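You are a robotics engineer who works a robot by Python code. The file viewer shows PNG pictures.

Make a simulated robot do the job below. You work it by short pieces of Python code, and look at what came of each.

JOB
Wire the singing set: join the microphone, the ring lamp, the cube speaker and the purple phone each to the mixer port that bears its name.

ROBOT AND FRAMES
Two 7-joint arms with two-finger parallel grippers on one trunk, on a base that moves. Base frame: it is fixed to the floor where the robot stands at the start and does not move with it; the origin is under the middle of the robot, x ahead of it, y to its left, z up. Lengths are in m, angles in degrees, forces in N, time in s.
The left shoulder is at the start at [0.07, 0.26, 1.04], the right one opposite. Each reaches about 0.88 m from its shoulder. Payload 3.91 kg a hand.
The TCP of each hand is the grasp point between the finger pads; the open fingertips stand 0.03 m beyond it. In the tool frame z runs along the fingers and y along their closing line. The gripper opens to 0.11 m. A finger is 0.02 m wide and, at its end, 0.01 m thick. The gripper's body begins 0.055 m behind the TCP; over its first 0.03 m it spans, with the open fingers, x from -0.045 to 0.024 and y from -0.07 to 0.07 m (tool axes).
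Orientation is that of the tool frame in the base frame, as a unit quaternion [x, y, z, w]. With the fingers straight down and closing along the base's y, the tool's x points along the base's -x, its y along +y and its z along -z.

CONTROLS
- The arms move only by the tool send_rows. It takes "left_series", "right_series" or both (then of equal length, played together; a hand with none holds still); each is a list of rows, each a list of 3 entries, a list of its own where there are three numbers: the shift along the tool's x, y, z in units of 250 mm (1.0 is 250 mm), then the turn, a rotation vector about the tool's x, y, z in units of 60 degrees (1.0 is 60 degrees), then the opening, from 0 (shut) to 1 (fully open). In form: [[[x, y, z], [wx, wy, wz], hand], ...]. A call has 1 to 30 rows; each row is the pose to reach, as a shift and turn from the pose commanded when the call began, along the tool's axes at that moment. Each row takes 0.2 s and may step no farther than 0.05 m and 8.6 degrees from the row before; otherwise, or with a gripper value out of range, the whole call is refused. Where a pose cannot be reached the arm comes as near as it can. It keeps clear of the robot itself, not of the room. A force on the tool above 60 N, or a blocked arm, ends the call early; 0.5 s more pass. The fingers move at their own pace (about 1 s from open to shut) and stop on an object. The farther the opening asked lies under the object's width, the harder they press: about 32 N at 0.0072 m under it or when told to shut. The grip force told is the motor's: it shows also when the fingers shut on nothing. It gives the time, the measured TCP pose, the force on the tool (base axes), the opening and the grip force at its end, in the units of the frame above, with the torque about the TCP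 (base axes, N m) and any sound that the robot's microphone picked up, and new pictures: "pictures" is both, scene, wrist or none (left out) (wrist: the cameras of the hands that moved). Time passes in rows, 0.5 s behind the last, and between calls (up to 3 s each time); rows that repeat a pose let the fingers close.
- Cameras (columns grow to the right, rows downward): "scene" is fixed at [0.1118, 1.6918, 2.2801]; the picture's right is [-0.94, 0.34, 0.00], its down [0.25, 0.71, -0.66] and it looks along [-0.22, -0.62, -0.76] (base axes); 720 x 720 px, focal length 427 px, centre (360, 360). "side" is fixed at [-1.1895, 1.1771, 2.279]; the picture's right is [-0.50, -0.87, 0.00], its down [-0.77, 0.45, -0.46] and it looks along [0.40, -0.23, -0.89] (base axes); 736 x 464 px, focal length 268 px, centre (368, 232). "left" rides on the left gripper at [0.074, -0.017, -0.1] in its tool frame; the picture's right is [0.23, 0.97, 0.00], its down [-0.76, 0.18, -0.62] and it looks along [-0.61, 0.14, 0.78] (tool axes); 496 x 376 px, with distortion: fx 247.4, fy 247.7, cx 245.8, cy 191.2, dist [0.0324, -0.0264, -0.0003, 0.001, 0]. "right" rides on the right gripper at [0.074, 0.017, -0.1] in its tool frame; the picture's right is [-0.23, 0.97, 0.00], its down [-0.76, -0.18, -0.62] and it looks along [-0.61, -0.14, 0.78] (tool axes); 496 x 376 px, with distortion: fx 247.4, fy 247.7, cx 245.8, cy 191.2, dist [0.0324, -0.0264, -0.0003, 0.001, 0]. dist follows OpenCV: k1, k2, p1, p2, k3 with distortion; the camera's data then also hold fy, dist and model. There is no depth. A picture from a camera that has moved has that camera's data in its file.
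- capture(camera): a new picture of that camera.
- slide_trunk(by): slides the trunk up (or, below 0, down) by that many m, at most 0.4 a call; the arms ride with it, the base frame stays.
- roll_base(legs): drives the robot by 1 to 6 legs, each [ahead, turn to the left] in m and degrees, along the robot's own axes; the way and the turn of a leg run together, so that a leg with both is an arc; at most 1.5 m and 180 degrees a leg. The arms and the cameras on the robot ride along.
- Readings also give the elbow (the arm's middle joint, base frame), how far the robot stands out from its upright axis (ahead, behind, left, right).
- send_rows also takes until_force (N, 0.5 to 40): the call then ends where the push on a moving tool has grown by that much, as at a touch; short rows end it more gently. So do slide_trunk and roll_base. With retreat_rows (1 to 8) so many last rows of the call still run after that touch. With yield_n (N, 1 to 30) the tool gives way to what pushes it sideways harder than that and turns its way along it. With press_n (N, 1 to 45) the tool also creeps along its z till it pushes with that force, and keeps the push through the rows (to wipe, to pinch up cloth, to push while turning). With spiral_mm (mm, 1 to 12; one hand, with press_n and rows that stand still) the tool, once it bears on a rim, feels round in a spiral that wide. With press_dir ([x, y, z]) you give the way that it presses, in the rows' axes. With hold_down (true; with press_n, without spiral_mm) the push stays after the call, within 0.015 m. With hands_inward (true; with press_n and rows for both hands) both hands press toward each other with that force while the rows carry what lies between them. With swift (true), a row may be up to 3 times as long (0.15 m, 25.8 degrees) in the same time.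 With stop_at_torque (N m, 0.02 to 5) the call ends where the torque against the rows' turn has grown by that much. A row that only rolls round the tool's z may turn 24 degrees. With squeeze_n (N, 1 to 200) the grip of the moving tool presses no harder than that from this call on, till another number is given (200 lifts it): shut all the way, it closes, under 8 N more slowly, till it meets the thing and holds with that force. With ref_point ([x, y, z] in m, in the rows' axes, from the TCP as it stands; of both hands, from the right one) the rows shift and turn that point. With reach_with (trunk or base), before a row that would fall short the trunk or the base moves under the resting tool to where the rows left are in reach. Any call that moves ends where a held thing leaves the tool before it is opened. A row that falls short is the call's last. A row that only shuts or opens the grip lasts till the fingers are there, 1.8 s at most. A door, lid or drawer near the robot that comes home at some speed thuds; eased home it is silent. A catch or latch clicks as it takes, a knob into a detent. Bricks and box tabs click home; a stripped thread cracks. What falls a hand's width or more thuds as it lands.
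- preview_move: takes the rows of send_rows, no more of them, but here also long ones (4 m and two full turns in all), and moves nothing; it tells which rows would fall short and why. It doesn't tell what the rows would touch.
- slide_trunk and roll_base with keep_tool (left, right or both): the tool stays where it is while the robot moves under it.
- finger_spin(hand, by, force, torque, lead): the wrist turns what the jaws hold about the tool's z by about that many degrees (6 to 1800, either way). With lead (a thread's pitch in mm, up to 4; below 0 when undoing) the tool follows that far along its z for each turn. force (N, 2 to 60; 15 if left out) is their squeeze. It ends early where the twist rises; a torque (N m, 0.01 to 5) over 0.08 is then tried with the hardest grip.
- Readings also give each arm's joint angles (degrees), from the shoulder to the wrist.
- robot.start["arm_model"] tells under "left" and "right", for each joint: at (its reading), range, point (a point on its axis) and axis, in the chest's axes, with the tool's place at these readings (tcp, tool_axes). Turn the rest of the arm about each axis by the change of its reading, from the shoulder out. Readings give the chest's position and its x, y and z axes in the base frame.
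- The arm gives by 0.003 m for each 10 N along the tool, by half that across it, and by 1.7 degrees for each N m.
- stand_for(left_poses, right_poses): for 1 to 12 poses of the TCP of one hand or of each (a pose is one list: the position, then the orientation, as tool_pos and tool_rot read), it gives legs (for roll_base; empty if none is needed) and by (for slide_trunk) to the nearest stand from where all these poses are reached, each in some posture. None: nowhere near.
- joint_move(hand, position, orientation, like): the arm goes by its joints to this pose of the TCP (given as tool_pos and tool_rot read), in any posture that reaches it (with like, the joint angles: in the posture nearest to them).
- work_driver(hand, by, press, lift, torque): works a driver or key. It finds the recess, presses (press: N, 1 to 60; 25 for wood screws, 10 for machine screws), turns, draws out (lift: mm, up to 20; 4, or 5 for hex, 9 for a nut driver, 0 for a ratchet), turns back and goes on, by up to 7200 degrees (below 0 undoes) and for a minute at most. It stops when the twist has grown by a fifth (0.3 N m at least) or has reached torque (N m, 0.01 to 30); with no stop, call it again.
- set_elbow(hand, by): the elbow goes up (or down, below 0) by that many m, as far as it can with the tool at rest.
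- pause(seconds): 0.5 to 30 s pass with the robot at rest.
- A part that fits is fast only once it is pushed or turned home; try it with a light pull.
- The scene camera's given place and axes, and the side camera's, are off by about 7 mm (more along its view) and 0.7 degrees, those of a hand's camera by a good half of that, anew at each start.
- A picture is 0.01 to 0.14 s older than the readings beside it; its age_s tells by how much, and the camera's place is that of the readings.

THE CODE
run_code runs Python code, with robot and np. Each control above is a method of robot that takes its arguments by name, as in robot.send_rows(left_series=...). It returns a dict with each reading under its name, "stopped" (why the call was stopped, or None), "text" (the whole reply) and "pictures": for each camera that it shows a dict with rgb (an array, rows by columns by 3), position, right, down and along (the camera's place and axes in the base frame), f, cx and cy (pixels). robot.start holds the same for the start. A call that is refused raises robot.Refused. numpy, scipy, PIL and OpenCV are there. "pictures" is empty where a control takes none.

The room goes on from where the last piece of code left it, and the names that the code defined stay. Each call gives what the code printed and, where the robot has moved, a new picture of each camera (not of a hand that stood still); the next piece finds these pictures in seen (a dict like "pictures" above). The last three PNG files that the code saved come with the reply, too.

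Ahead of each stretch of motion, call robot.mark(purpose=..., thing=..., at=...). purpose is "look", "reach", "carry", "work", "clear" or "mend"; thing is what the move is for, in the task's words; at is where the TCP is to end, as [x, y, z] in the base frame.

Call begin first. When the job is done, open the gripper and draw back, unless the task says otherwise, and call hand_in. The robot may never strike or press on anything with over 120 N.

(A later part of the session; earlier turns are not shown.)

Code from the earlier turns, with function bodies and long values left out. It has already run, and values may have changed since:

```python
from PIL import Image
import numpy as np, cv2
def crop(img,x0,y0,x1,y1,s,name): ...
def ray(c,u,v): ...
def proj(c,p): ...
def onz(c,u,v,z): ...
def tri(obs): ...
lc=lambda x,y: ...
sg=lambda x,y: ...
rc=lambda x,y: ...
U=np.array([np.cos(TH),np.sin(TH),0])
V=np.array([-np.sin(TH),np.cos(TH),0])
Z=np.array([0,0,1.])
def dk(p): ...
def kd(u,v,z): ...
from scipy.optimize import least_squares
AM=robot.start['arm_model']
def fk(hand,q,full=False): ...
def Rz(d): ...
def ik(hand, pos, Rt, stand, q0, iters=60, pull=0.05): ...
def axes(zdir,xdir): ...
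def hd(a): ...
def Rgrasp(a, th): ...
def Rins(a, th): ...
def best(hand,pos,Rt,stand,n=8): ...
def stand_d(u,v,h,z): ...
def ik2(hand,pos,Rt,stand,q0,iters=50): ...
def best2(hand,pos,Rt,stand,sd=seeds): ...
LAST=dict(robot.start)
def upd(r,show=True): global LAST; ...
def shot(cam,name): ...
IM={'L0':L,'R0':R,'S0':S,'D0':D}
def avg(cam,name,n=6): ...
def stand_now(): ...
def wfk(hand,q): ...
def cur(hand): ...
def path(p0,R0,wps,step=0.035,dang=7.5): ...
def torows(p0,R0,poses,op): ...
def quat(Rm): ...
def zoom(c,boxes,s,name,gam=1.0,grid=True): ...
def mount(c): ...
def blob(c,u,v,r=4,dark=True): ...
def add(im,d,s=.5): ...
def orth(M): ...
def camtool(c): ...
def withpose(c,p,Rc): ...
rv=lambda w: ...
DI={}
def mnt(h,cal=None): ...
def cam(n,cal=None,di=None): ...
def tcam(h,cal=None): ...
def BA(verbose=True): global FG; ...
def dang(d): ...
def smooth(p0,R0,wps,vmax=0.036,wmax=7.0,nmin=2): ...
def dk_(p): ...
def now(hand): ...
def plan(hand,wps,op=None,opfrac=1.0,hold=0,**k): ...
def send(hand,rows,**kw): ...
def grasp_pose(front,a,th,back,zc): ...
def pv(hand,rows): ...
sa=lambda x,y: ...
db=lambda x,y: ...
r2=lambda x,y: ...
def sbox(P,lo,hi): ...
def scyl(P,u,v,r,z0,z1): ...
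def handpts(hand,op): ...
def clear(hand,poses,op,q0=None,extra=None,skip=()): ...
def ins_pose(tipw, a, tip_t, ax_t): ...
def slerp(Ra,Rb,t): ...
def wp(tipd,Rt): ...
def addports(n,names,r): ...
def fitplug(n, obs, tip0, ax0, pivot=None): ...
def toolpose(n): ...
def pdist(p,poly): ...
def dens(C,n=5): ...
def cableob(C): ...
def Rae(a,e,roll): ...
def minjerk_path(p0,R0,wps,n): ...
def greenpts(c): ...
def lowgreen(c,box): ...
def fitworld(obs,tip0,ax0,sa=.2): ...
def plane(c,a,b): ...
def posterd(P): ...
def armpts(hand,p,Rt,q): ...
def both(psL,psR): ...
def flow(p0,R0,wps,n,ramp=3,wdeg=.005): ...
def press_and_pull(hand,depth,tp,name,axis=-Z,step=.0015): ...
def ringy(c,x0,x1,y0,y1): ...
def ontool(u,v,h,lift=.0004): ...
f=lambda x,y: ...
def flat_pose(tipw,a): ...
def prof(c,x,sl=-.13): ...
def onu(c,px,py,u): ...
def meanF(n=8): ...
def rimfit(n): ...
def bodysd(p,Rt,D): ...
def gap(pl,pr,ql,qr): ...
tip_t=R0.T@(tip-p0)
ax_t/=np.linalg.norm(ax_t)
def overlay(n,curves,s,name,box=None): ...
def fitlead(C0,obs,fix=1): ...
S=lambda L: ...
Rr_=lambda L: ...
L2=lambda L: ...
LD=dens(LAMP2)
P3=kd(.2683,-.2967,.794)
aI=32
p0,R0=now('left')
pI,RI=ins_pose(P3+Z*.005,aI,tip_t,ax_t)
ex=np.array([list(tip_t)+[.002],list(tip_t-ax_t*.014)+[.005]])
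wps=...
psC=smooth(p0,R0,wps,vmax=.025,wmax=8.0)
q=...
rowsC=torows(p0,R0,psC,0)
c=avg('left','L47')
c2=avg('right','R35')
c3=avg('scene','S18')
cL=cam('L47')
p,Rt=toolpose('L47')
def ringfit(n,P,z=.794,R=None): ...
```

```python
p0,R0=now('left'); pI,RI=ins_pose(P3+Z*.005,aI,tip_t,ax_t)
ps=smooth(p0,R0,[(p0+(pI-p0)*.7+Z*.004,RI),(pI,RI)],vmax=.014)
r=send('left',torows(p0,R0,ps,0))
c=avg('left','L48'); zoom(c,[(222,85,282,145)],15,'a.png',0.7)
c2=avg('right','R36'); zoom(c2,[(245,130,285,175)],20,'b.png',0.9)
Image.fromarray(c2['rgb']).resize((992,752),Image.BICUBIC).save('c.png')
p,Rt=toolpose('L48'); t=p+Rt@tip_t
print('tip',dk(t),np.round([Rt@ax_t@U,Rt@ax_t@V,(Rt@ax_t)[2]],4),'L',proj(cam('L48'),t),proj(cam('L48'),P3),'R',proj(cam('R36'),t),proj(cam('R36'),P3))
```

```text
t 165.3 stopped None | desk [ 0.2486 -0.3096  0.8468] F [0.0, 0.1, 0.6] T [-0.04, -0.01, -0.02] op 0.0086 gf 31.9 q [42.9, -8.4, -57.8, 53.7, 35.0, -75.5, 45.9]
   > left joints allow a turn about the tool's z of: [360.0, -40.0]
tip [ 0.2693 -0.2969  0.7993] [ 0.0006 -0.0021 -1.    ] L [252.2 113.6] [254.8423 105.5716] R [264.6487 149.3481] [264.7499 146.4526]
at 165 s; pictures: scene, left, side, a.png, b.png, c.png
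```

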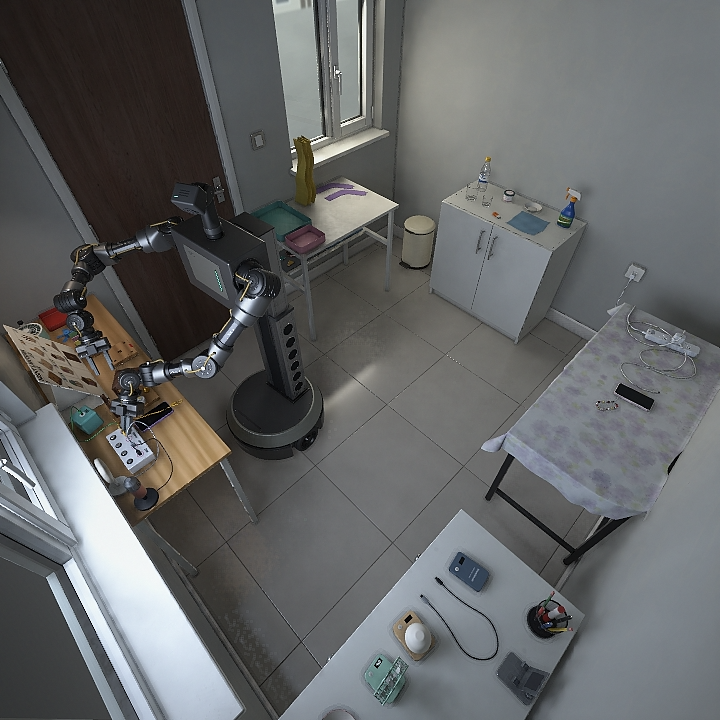

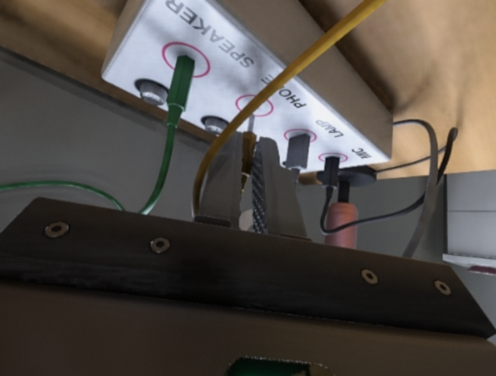

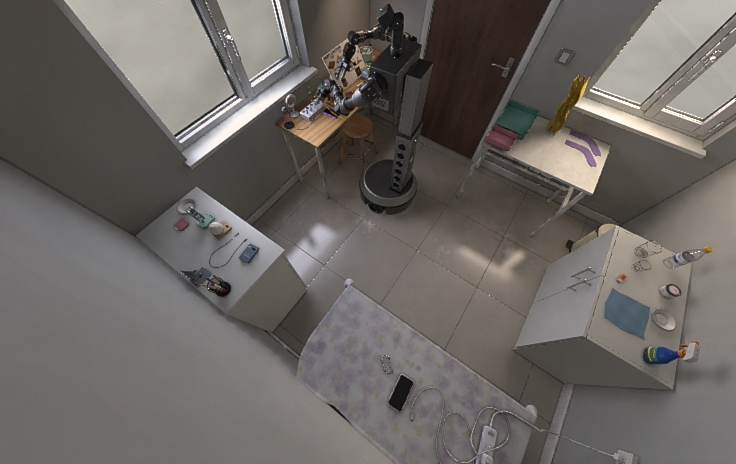

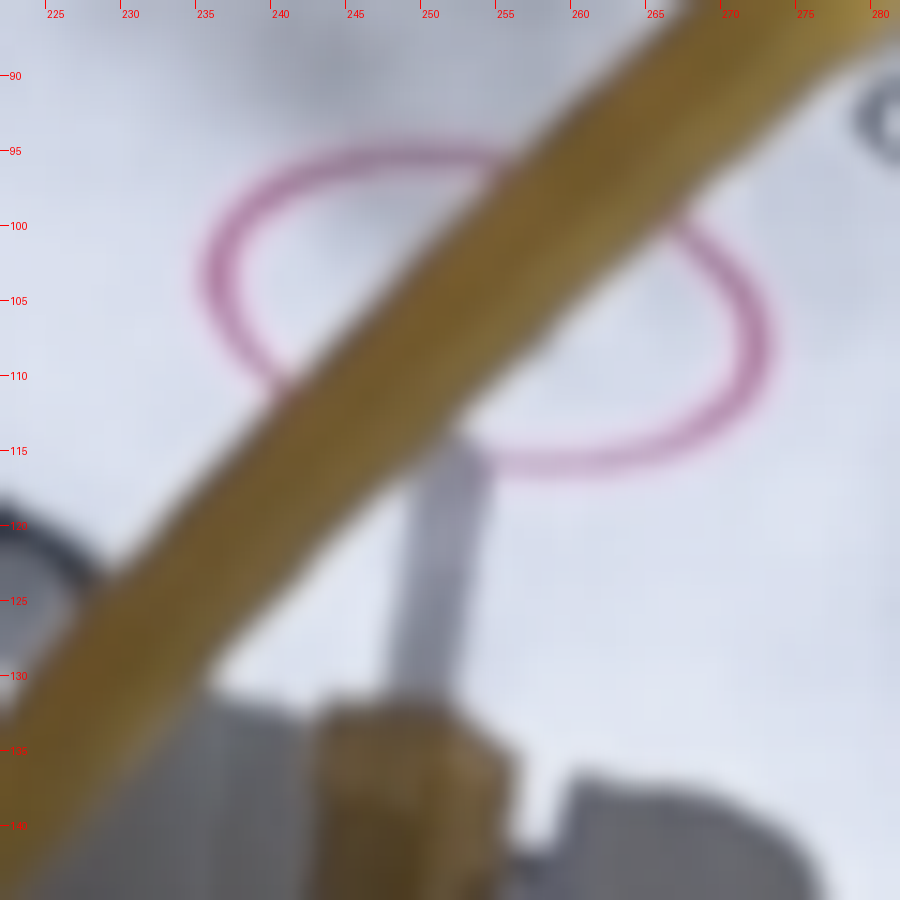

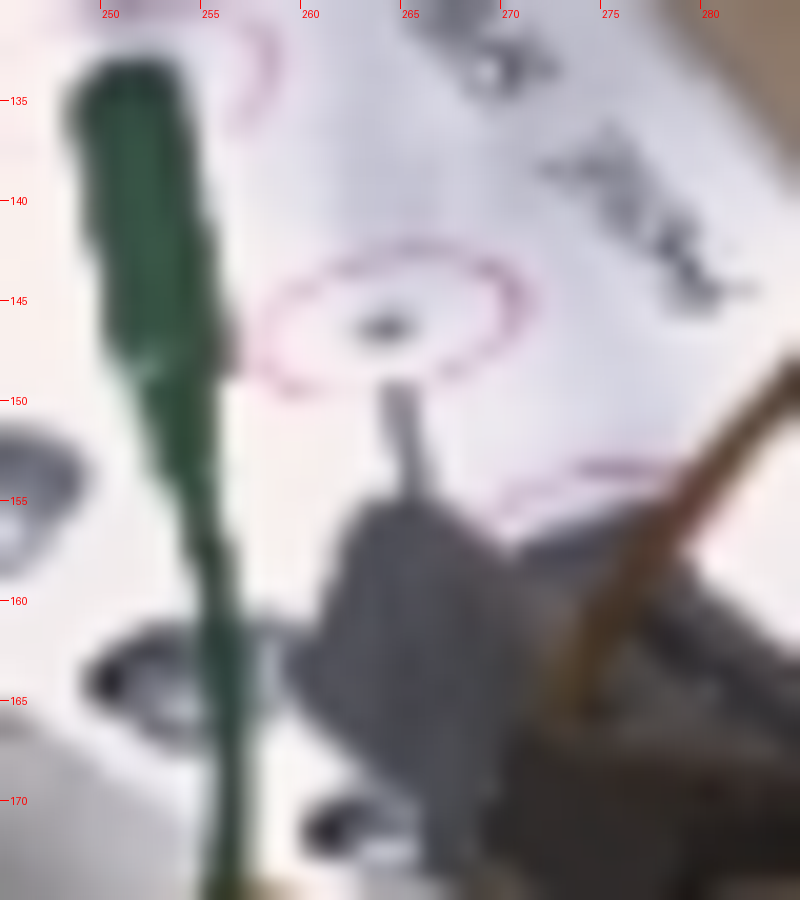

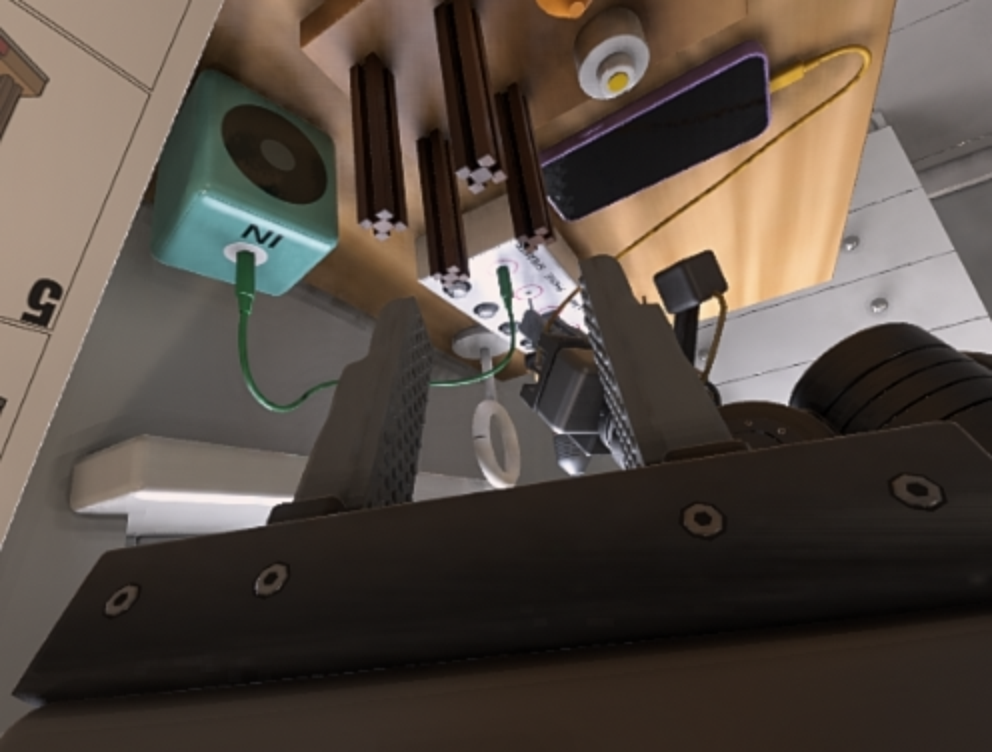

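```python
cL=cam('L48'); cR=cam('R36')
Hh=ringfit('L48',P3); ringfit('L47',P3)
h3,e=tri([(cL,*proj(cL,Hh)),(cR,264.2,146.3)]); t3,e2=tri([(cL,252.4,113.9),(cR,264.9,149.3)])
print(proj(cL,Hh),dk(h3),e,dk(t3),e2,'offset',(dk_(h3)-dk_(t3)).round(4),'model',(dk_(Hh)-dk_(t)).round(4))
print('R shift per mm',[ (proj(cR,t+d*.001)-proj(cR,t)).round(2) for d in(U,V,Z)],'L',[ (proj(cL,t+d*.001)-proj(cL,t)).round(2) for d in(U,V,Z)])
```

```text
L48 ring [ 0.2693 -0.2961  0.0115] 268
L47 ring [ 0.2681 -0.2964  0.0114] 175
[254.4004 106.5013] [ 0.2696 -0.2959  0.7933] [[0.1, -0.7], [-0.0, 0.2]] [ 0.2688 -0.2971  0.7997] [[0.0, -0.2], [0.0, 0.1]] offset [ 0.0008  0.0012 -0.0064] model [-0.      0.0008 -0.0053]
R shift per mm [array([-0.53,  0.2 ]), array([0.24, 0.22]), array([0.09, 0.52])] L [array([-1.09,  0.46]), array([1.14, 0.72]), array([-0.24,  1.45])]
at 165 s; pictures: none, as the robot has not moved
```

```python
p0,R0=now('left'); off=U*.0005+V*.001
robot.mark(purpose="work",thing="yellow lead's jack into the mixer's PHONE port",at=(p0+off-Z*.019).tolist())
zs=[.002,.004,.005,.006,.007,.008,.0095,.011,.0125,.014]
r=send('left',torows(p0,R0,[(p0+off-Z*z,R0) for z in zs],0),until_force=4)
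c=avg('left','L49'); zoom(c,[(222,90,282,150)],15,'a.png',0.7)
c2=avg('right','R37'); zoom(c2,[(245,130,285,175)],20,'b.png',0.9)
p,Rt=toolpose('L49'); print('tip',dk(p+Rt@tip_t))
```

```text
t 167.8 stopped stopped in row 10 (left hand): the force on the tool changed by as much as was asked; the commanded pose now lies on the row's line, as far along as the tool got | desk [ 0.2488 -0.3095  0.8361] F [-0.6, 0.9, -0.8] T [0.0, 0.0, 0.01] op 0.0086 gf 32.4 q [42.4, -9.0, -57.0, 51.6, 34.2, -73.4, 46.5]
   > left joints allow a turn about the tool's z of: [360.0, -40.0]
   > stopped in row 10 (left hand): the force on the tool changed by as much as was asked; the commanded pose now lies on the row's line, as far along as the tool got
tip [ 0.2694 -0.297   0.7881]
at 168 s; pictures: scene, left, side, a.png, b.png
```

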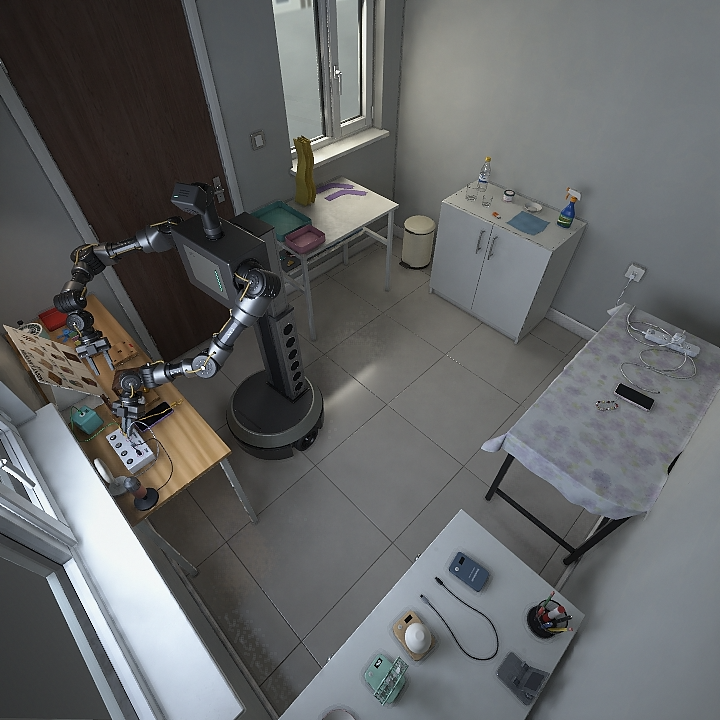

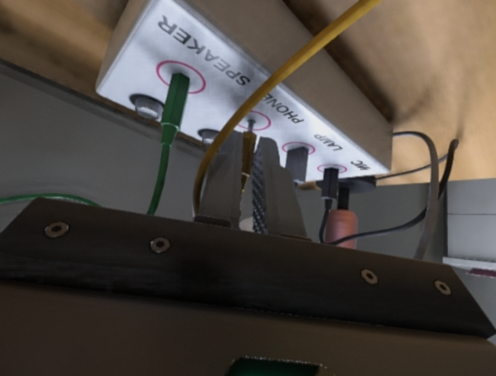

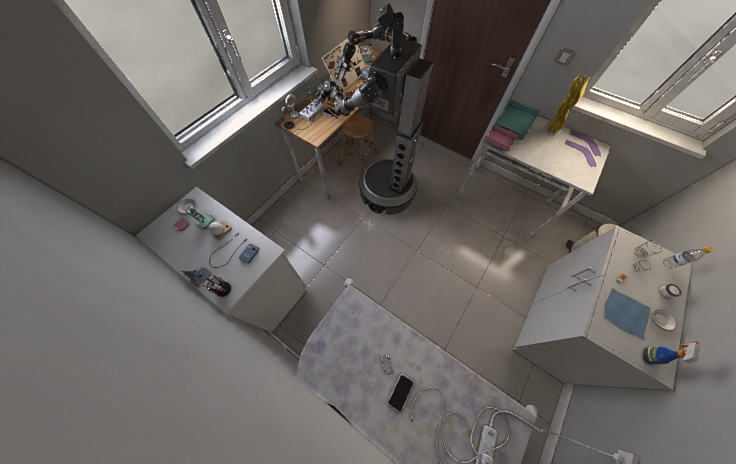

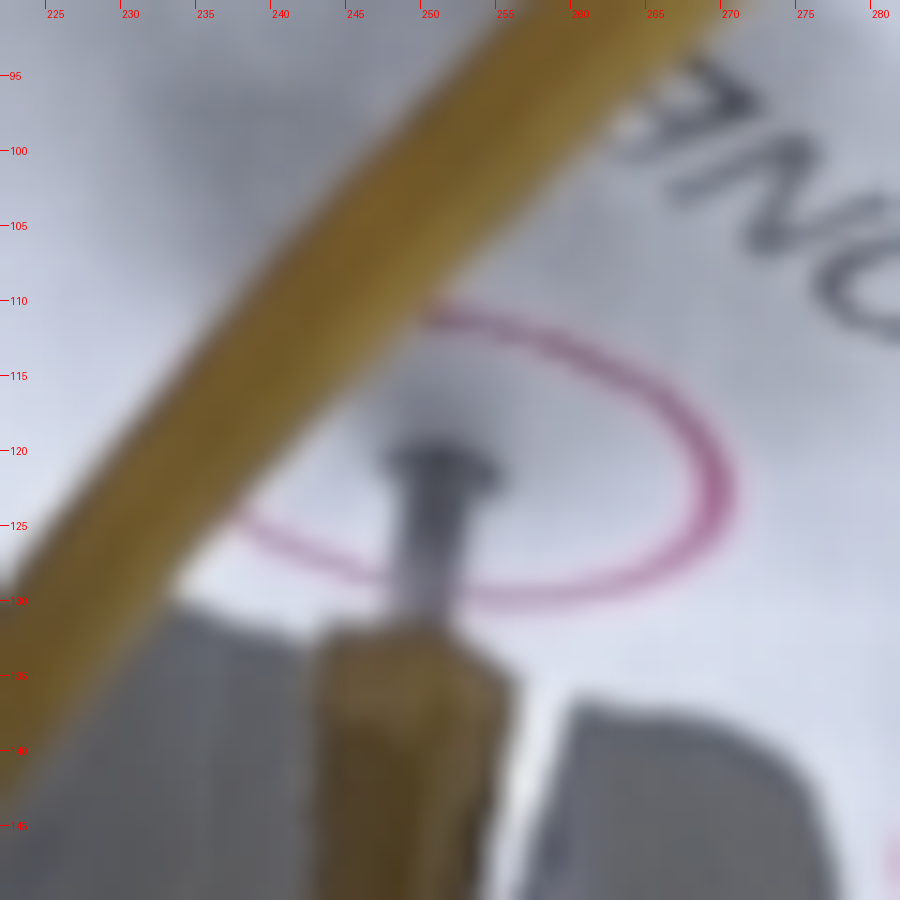

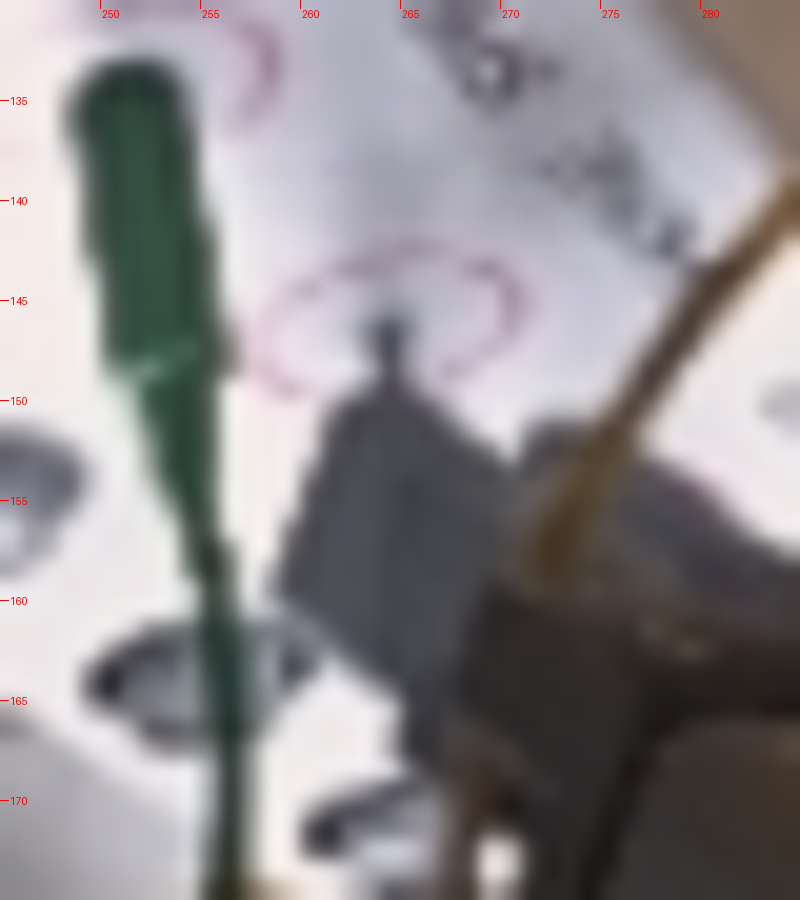

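```python
p0,R0=now('left'); depth=.015
r=send('left',torows(p0,R0,[(p0-Z*z,R0) for z in np.linspace(.0015,depth,10)],0),until_force=18)
p,Rt=now('left'); print('tip',dk(p+Rt@tip_t)); c=avg('left','L50'); zoom(c,[(222,100,282,160)],15,'a.png',0.7)
if 'snap' in r['text'] and not r['stopped']:
    comp=depth-(p0-p)[2]; back=comp+.0012; print('comp',comp)
    r=send('left',torows(p,Rt,[(p+Z*back*k,Rt) for k in(.45,.85,1,1,1)],0)); print(r.get('left_mean force'))
    p,Rt=now('left'); print('tip',dk(p+Rt@tip_t))
    c=avg('left','L51'); zoom(c,[(222,100,282,160)],15,'b.png',0.7)
c2=avg('right','R38'); zoom(c2,[(245,125,285,170)],20,'c.png',0.9)
```

```text
t 170.2 stopped None | desk [ 0.2485 -0.3103  0.8281] F [-3.6, 0.1, 11.6] T [0.23, 0.01, 0.04] op 0.0086 gf 32.0 q [42.1, -9.9, -56.7, 48.6, 33.7, -70.7, 47.6]
   > left joints allow a turn about the tool's z of: [360.0, -30.0]
   > heard: snap
tip [ 0.2698 -0.2974  0.7798]
comp 0.006422549299239119
t 171.3 stopped None | desk [ 0.2484 -0.3094  0.8278] F [-1.9, -2.1, -4.9] T [-0.16, 0.08, -0.02] op 0.0086 gf 31.9 q [42.0, -9.6, -56.0, 49.8, 33.4, -71.8, 46.9]
   > left joints allow a turn about the tool's z of: [360.0, -30.0]
[-1.23, -2.21, -4.23]
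tip [ 0.2695 -0.2964  0.7795]
at 171 s; pictures: scene, left, side, a.png, b.png, c.png
```

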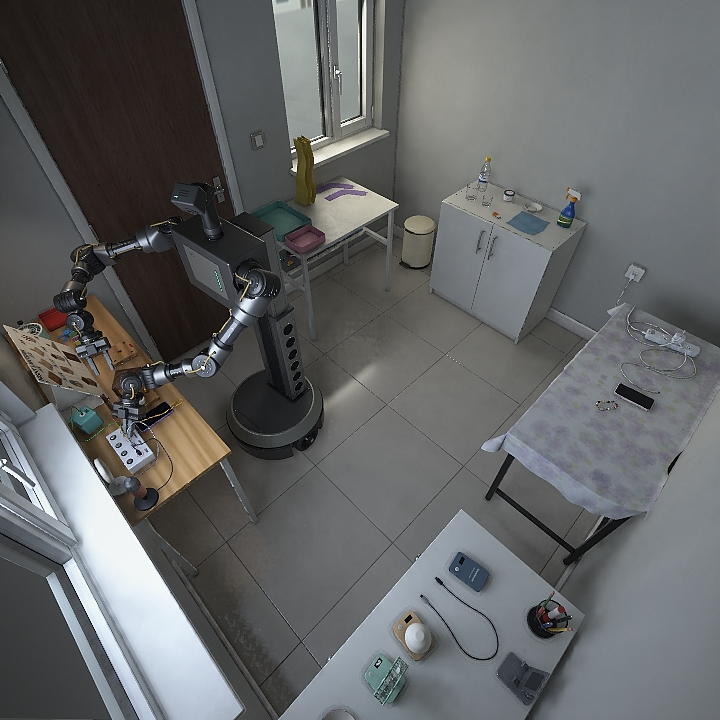

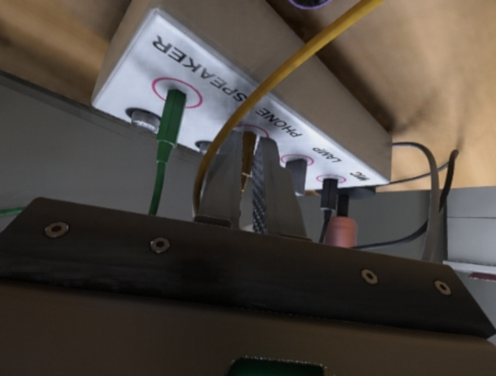

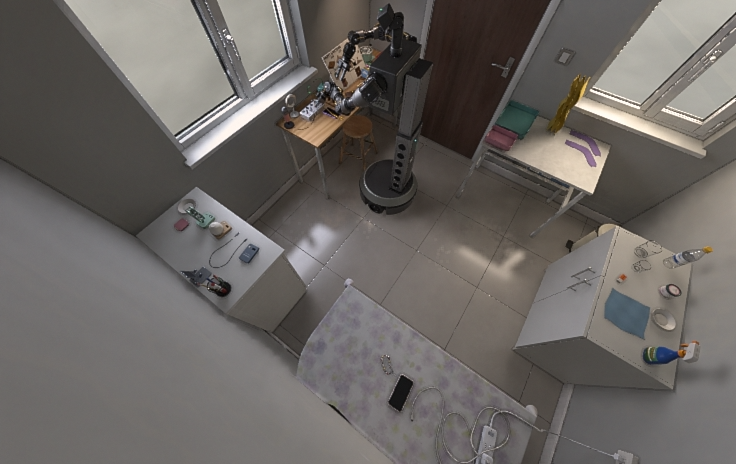

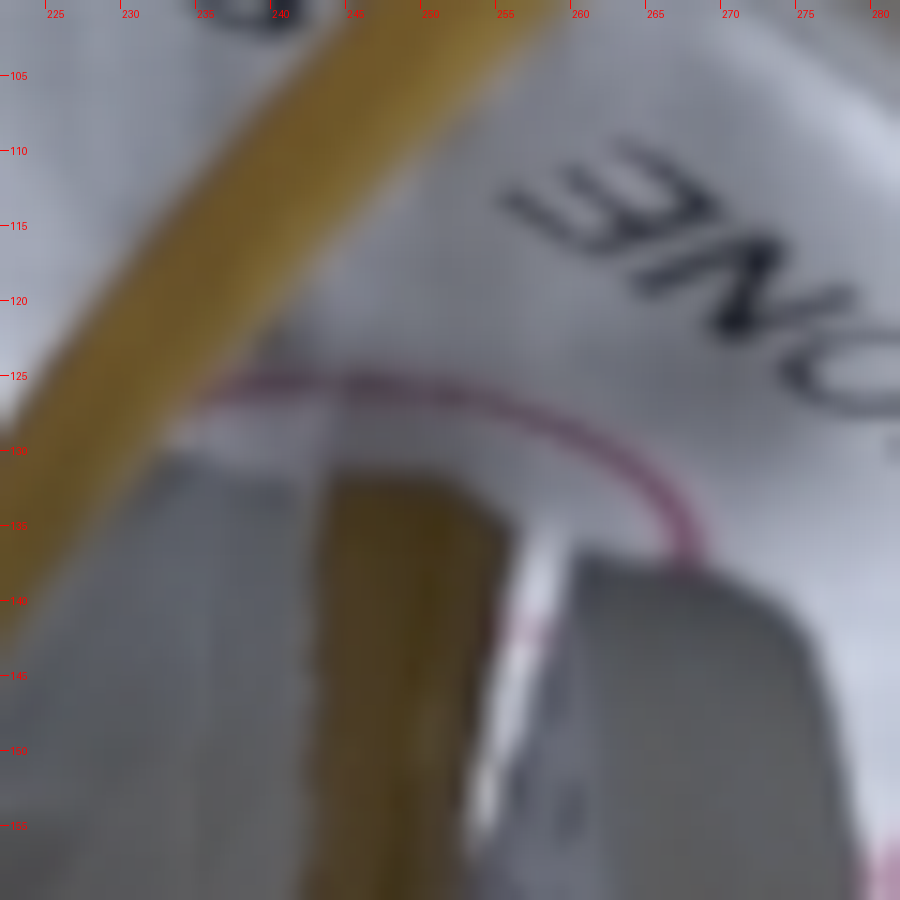

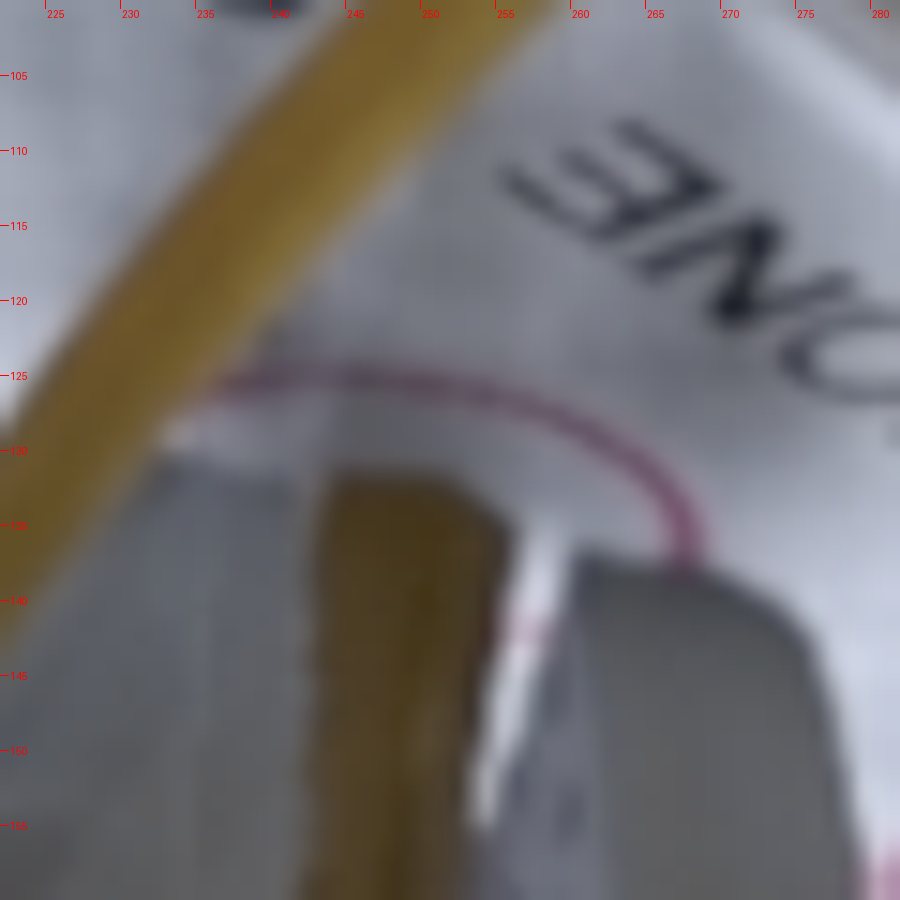

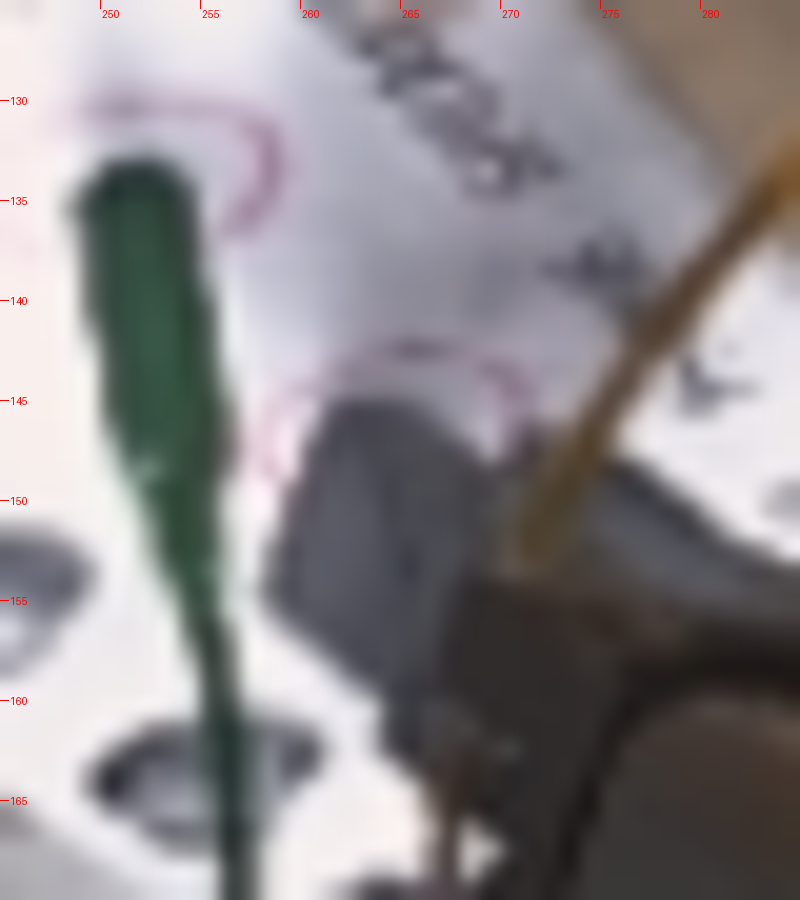

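```python
p0,R0=now('left'); z=R0[:,2]; b=p0-Z*.0018
robot.mark(purpose="clear",thing="yellow lead's jack",at=(b-z*.09).tolist())
ps=[(b,R0),(b,R0),(b,R0)]+[(b-z*d,R0) for d in(.006,.017,.031,.047,.063,.078,.09)]
clear('left',ps[3:],.019,LAST['left_joint angles'])
rows=torows(p0,R0,ps,[0.03]+[.019/.11]*9)
if pv('left',rows): r=send('left',rows)
c=avg('left','L52'); Image.fromarray(c['rgb']).resize((992,752),Image.BICUBIC).save('a.png')
c2=avg('right','R39'); Image.fromarray(c2['rgb']).resize((992,752),Image.BICUBIC).save('b.png')
c3=avg('scene','S19'); DI['S19']=DI['S0']; zoom(c3,[(60,360,240,520)],5.5,'c.png',0.8)
```

```text
clear {'mixer': (0.0067, 0, [0.01, 0.02, 0.03]), 'knobs': (0.0195, 0, [-0.01, -0.02, 0.03]), 'posts': (0.0366, 0, [0.082, -0.019, -0.11]), 'tray': (0.0342, 0, [0.082, -0.019, -0.11]), 'lampcable': (0.0125, 0, [-0.045, 0.07, -0.055]), 'green': (0.008, 0, [-0.01, -0.03, -0.01])} jm 0 [ 46.  -2. -70.  74.  29. -95.  61.]
10 rows: every row is in reach
t 173.9 stopped None | desk [ 0.2013 -0.339   0.897 ] F [0.0, 0.7, -0.4] T [0.04, 0.01, 0.01] op 0.0186 gf 0.1 q [46.7, -4.1, -73.7, 70.1, 47.8, -94.2, 45.2]
   > left joints allow a turn about the tool's z of: [360.0, -90.0]
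at 174 s; pictures: scene, left, side, a.png, b.png, c.png
```

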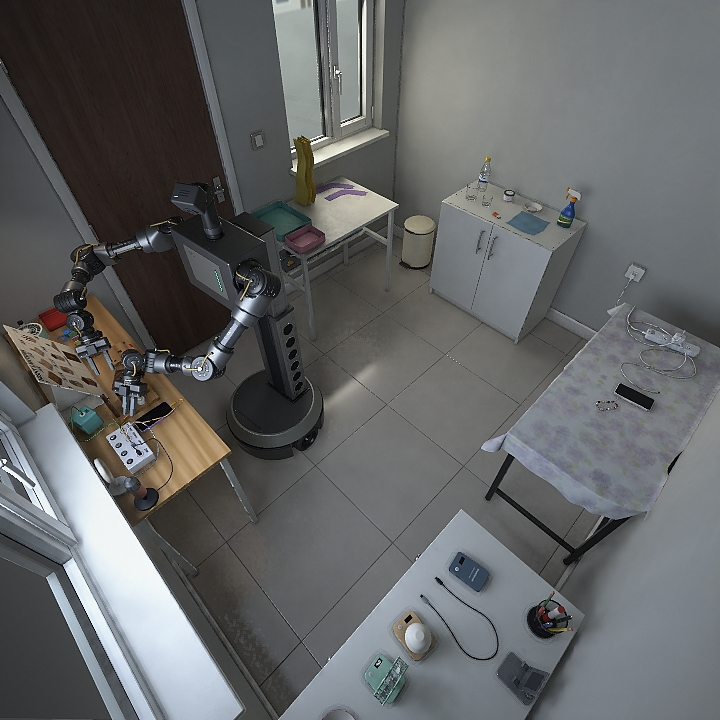

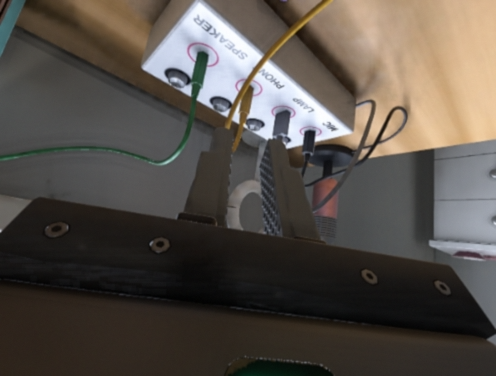

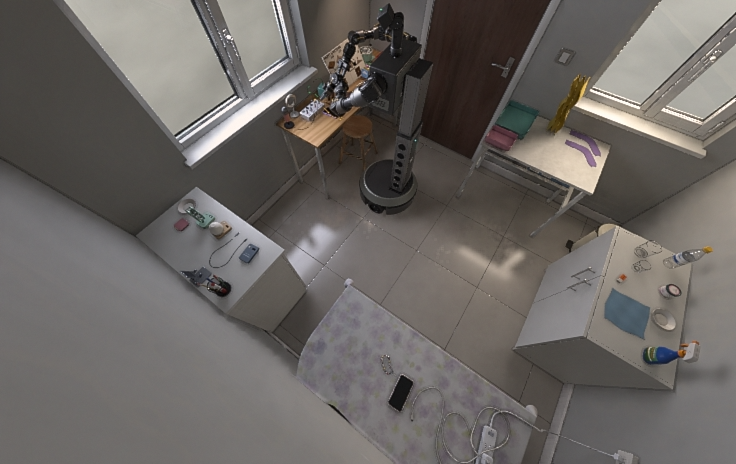

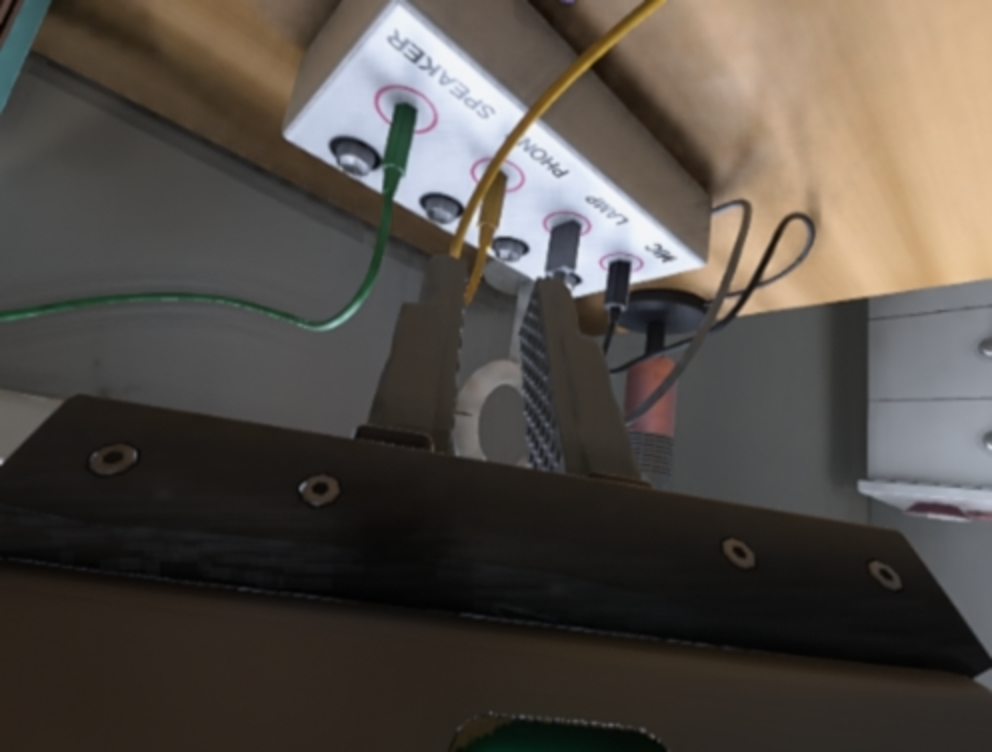

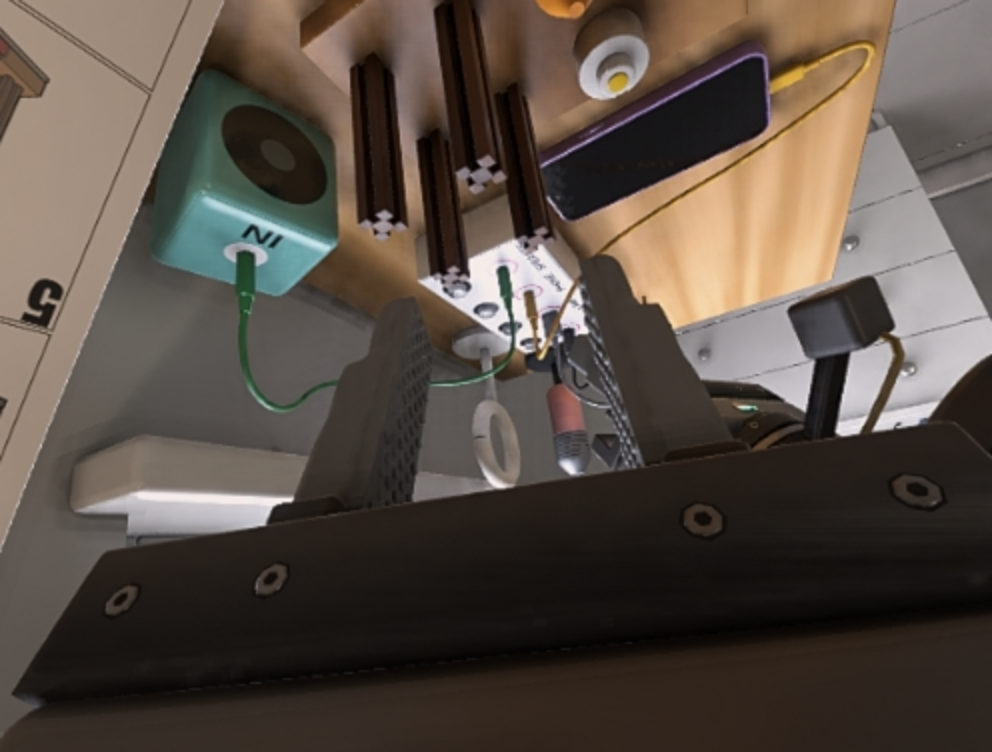

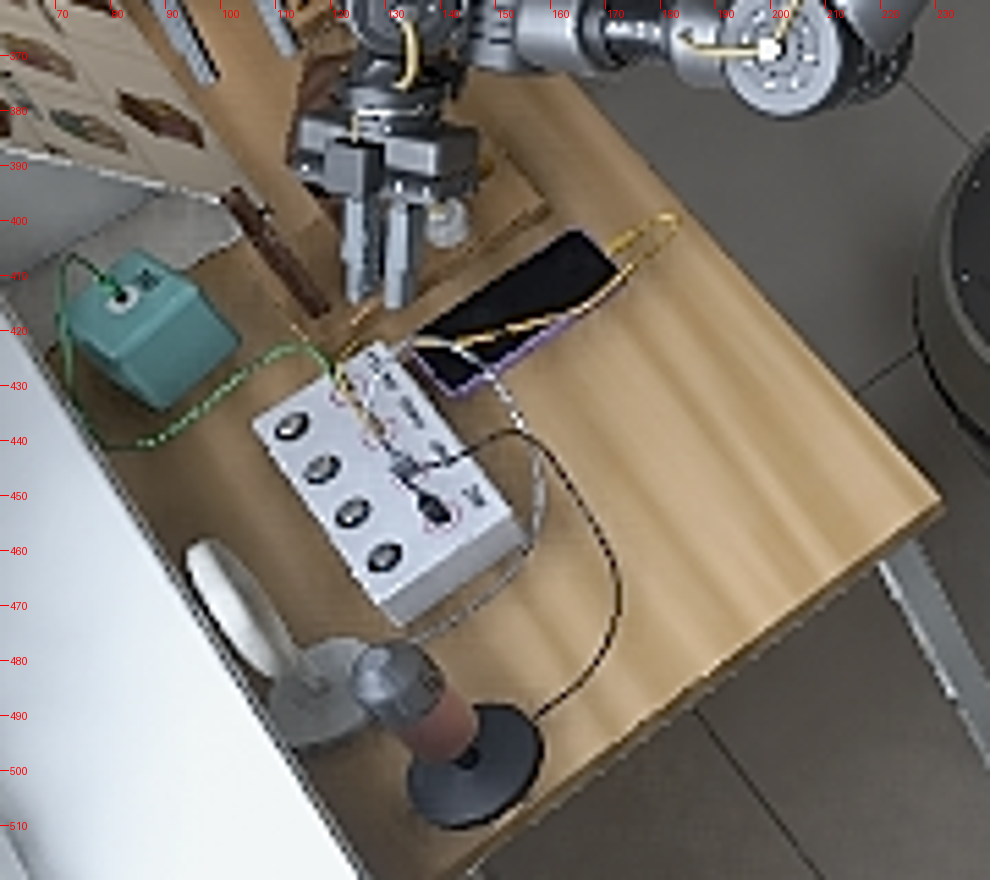

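```python
pL,RL=now('left'); pR,RR=now('right')
eL=(kd(.11,-.28,.985),Rae(16,45,-180)); eR=(kd(.11,-.585,1.01),Rins(66,33))
psL=smooth(pL,RL,[(kd(.165,-.33,.945),slerp(RL,eL[1],.45)),eL],vmax=.03); n=len(psL)
ks=np.array([0.5-0.5*np.cos(np.pi*(i+1)/n) for i in range(n)]); psR=[(pR+(eR[0]-pR)*k,slerp(RR,eR[1],k)) for k in ks]
clear('left',psL,.07,LAST['left_joint angles']); clear('right',psR,.08,LAST['right_joint angles'])
print([gap(a,b,LAST['left_joint angles'],LAST['right_joint angles']) for a,b in zip(psL,psR)])
rowsL=torows(pL,RL,psL,np.linspace(.2,.8,n)); rowsR=torows(pR,RR,psR,np.linspace(.45,.8,n))
t=robot.preview_move(left_series=rowsL,right_series=rowsR)['text']; print(n,t)
if 'every row is in reach' in t:
    robot.mark(purpose="clear",thing="both hands away from the singing set",at=eL[0].tolist())
    r=upd(robot.send_rows(left_series=rowsL,right_series=rowsR)); print([l for l in r['text'].split('\n') if 'heard' in l or 'stopp' in l])
c=avg('left','L53'); Image.fromarray(c['rgb']).rotate(180).resize((992,752),Image.BICUBIC).save('a.png')
c2=avg('right','R40'); Image.fromarray(c2['rgb']).rotate(180).resize((992,752),Image.BICUBIC).save('b.png')
c3=avg('scene','S20'); DI['S20']=DI['S0']; zoom(c3,[(0,280,240,530)],2.5,'c.png',0.8,False); zoom(IM['S0'],[(0,280,240,530)],2.5,'d.png',0.8,False)
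o=Image.new('RGB',(1210,625));o.paste(Image.open('d.png'),(0,0));o.paste(Image.open('c.png'),(610,0));o.save('c.png')
```

```text
clear {'lampcable': (0.0262, 0, [-0.01, 0.045, 0.03])} jm -12 [  42.   17.  -65.  116.    7. -107.   66.]
clear {} jm 25 [ 79.  53. -82. 117. -59.  -8.  90.]
[0.077, 0.098, 0.117, 0.141, 0.166, 0.18]
6 every row is in reach
t 175.6 stopped None
  left desk [ 0.1102 -0.2798  0.9842] F [0.5, 0.4, -0.5] op 0.0883 gf 0.1 q [59.0, 18.8, -93.4, 115.0, 48.1, -108.5, 52.6]
  right desk [ 0.1091 -0.5841  1.0101] F [0.0, -0.4, -0.3] op 0.0884 gf 0.0 q [77.0, 52.7, -79.9, 117.6, -60.0, -8.1, 89.4]
[]
at 176 s; pictures: scene, right, left, side, b.png, d.png, c.png
```

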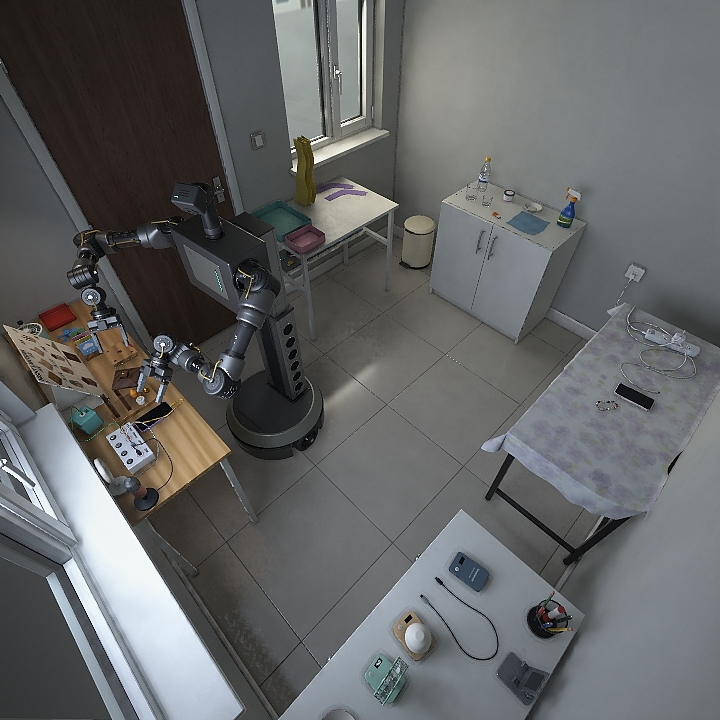

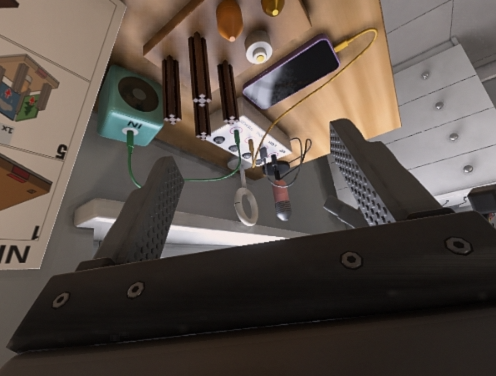

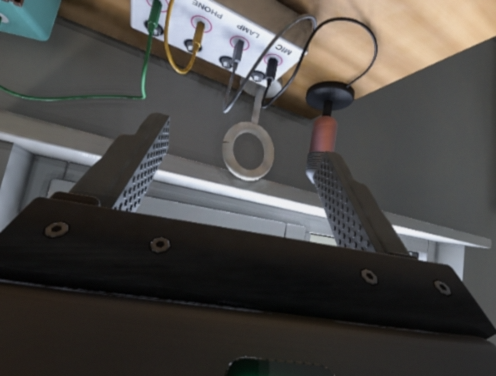

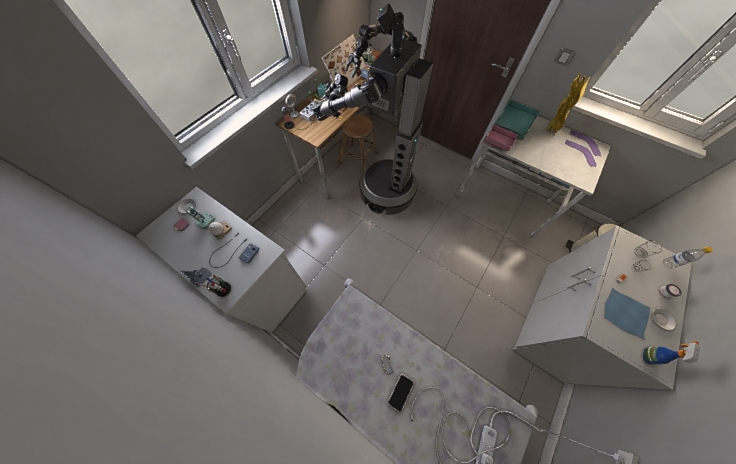

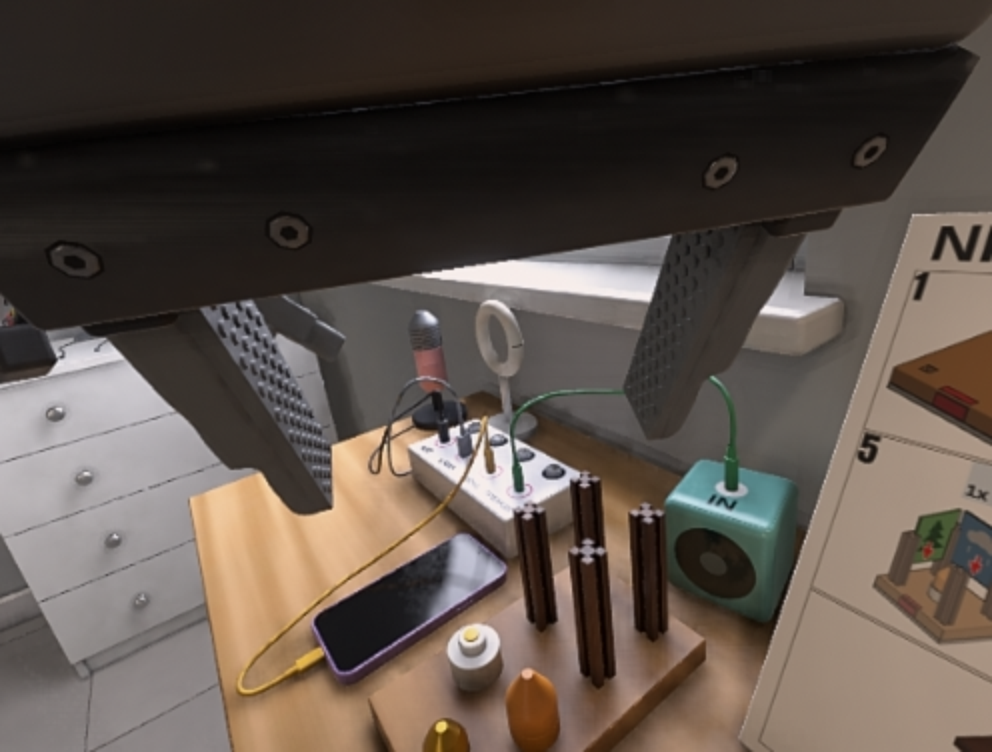

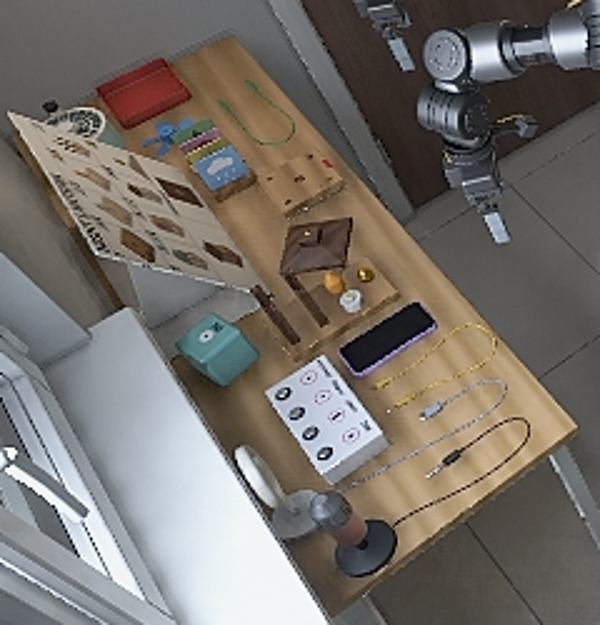

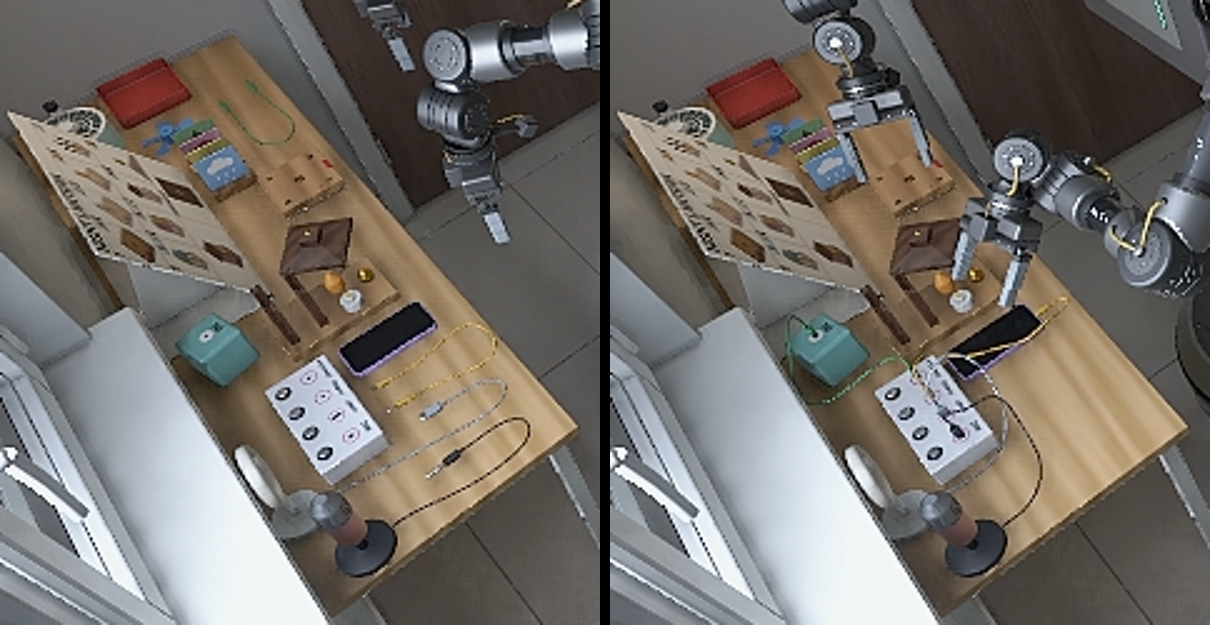

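```python
Image.fromarray(IM['L53']['rgb'][0:130,110:390]).rotate(180).resize((1120,520),Image.BICUBIC).save('a.png')
a=Image.fromarray(IM['R40']['rgb'][20:75,310:390]).rotate(180).resize((640,440),Image.BICUBIC); b=Image.fromarray(IM['R40']['rgb'][110:165,105:160]).rotate(180).resize((440,440),Image.BICUBIC)
o=Image.new('RGB',(1090,440));o.paste(a,(0,0));o.paste(b,(650,0));o.save('b.png')
```

```text
at 176 s; pictures: a.png, b.png
```

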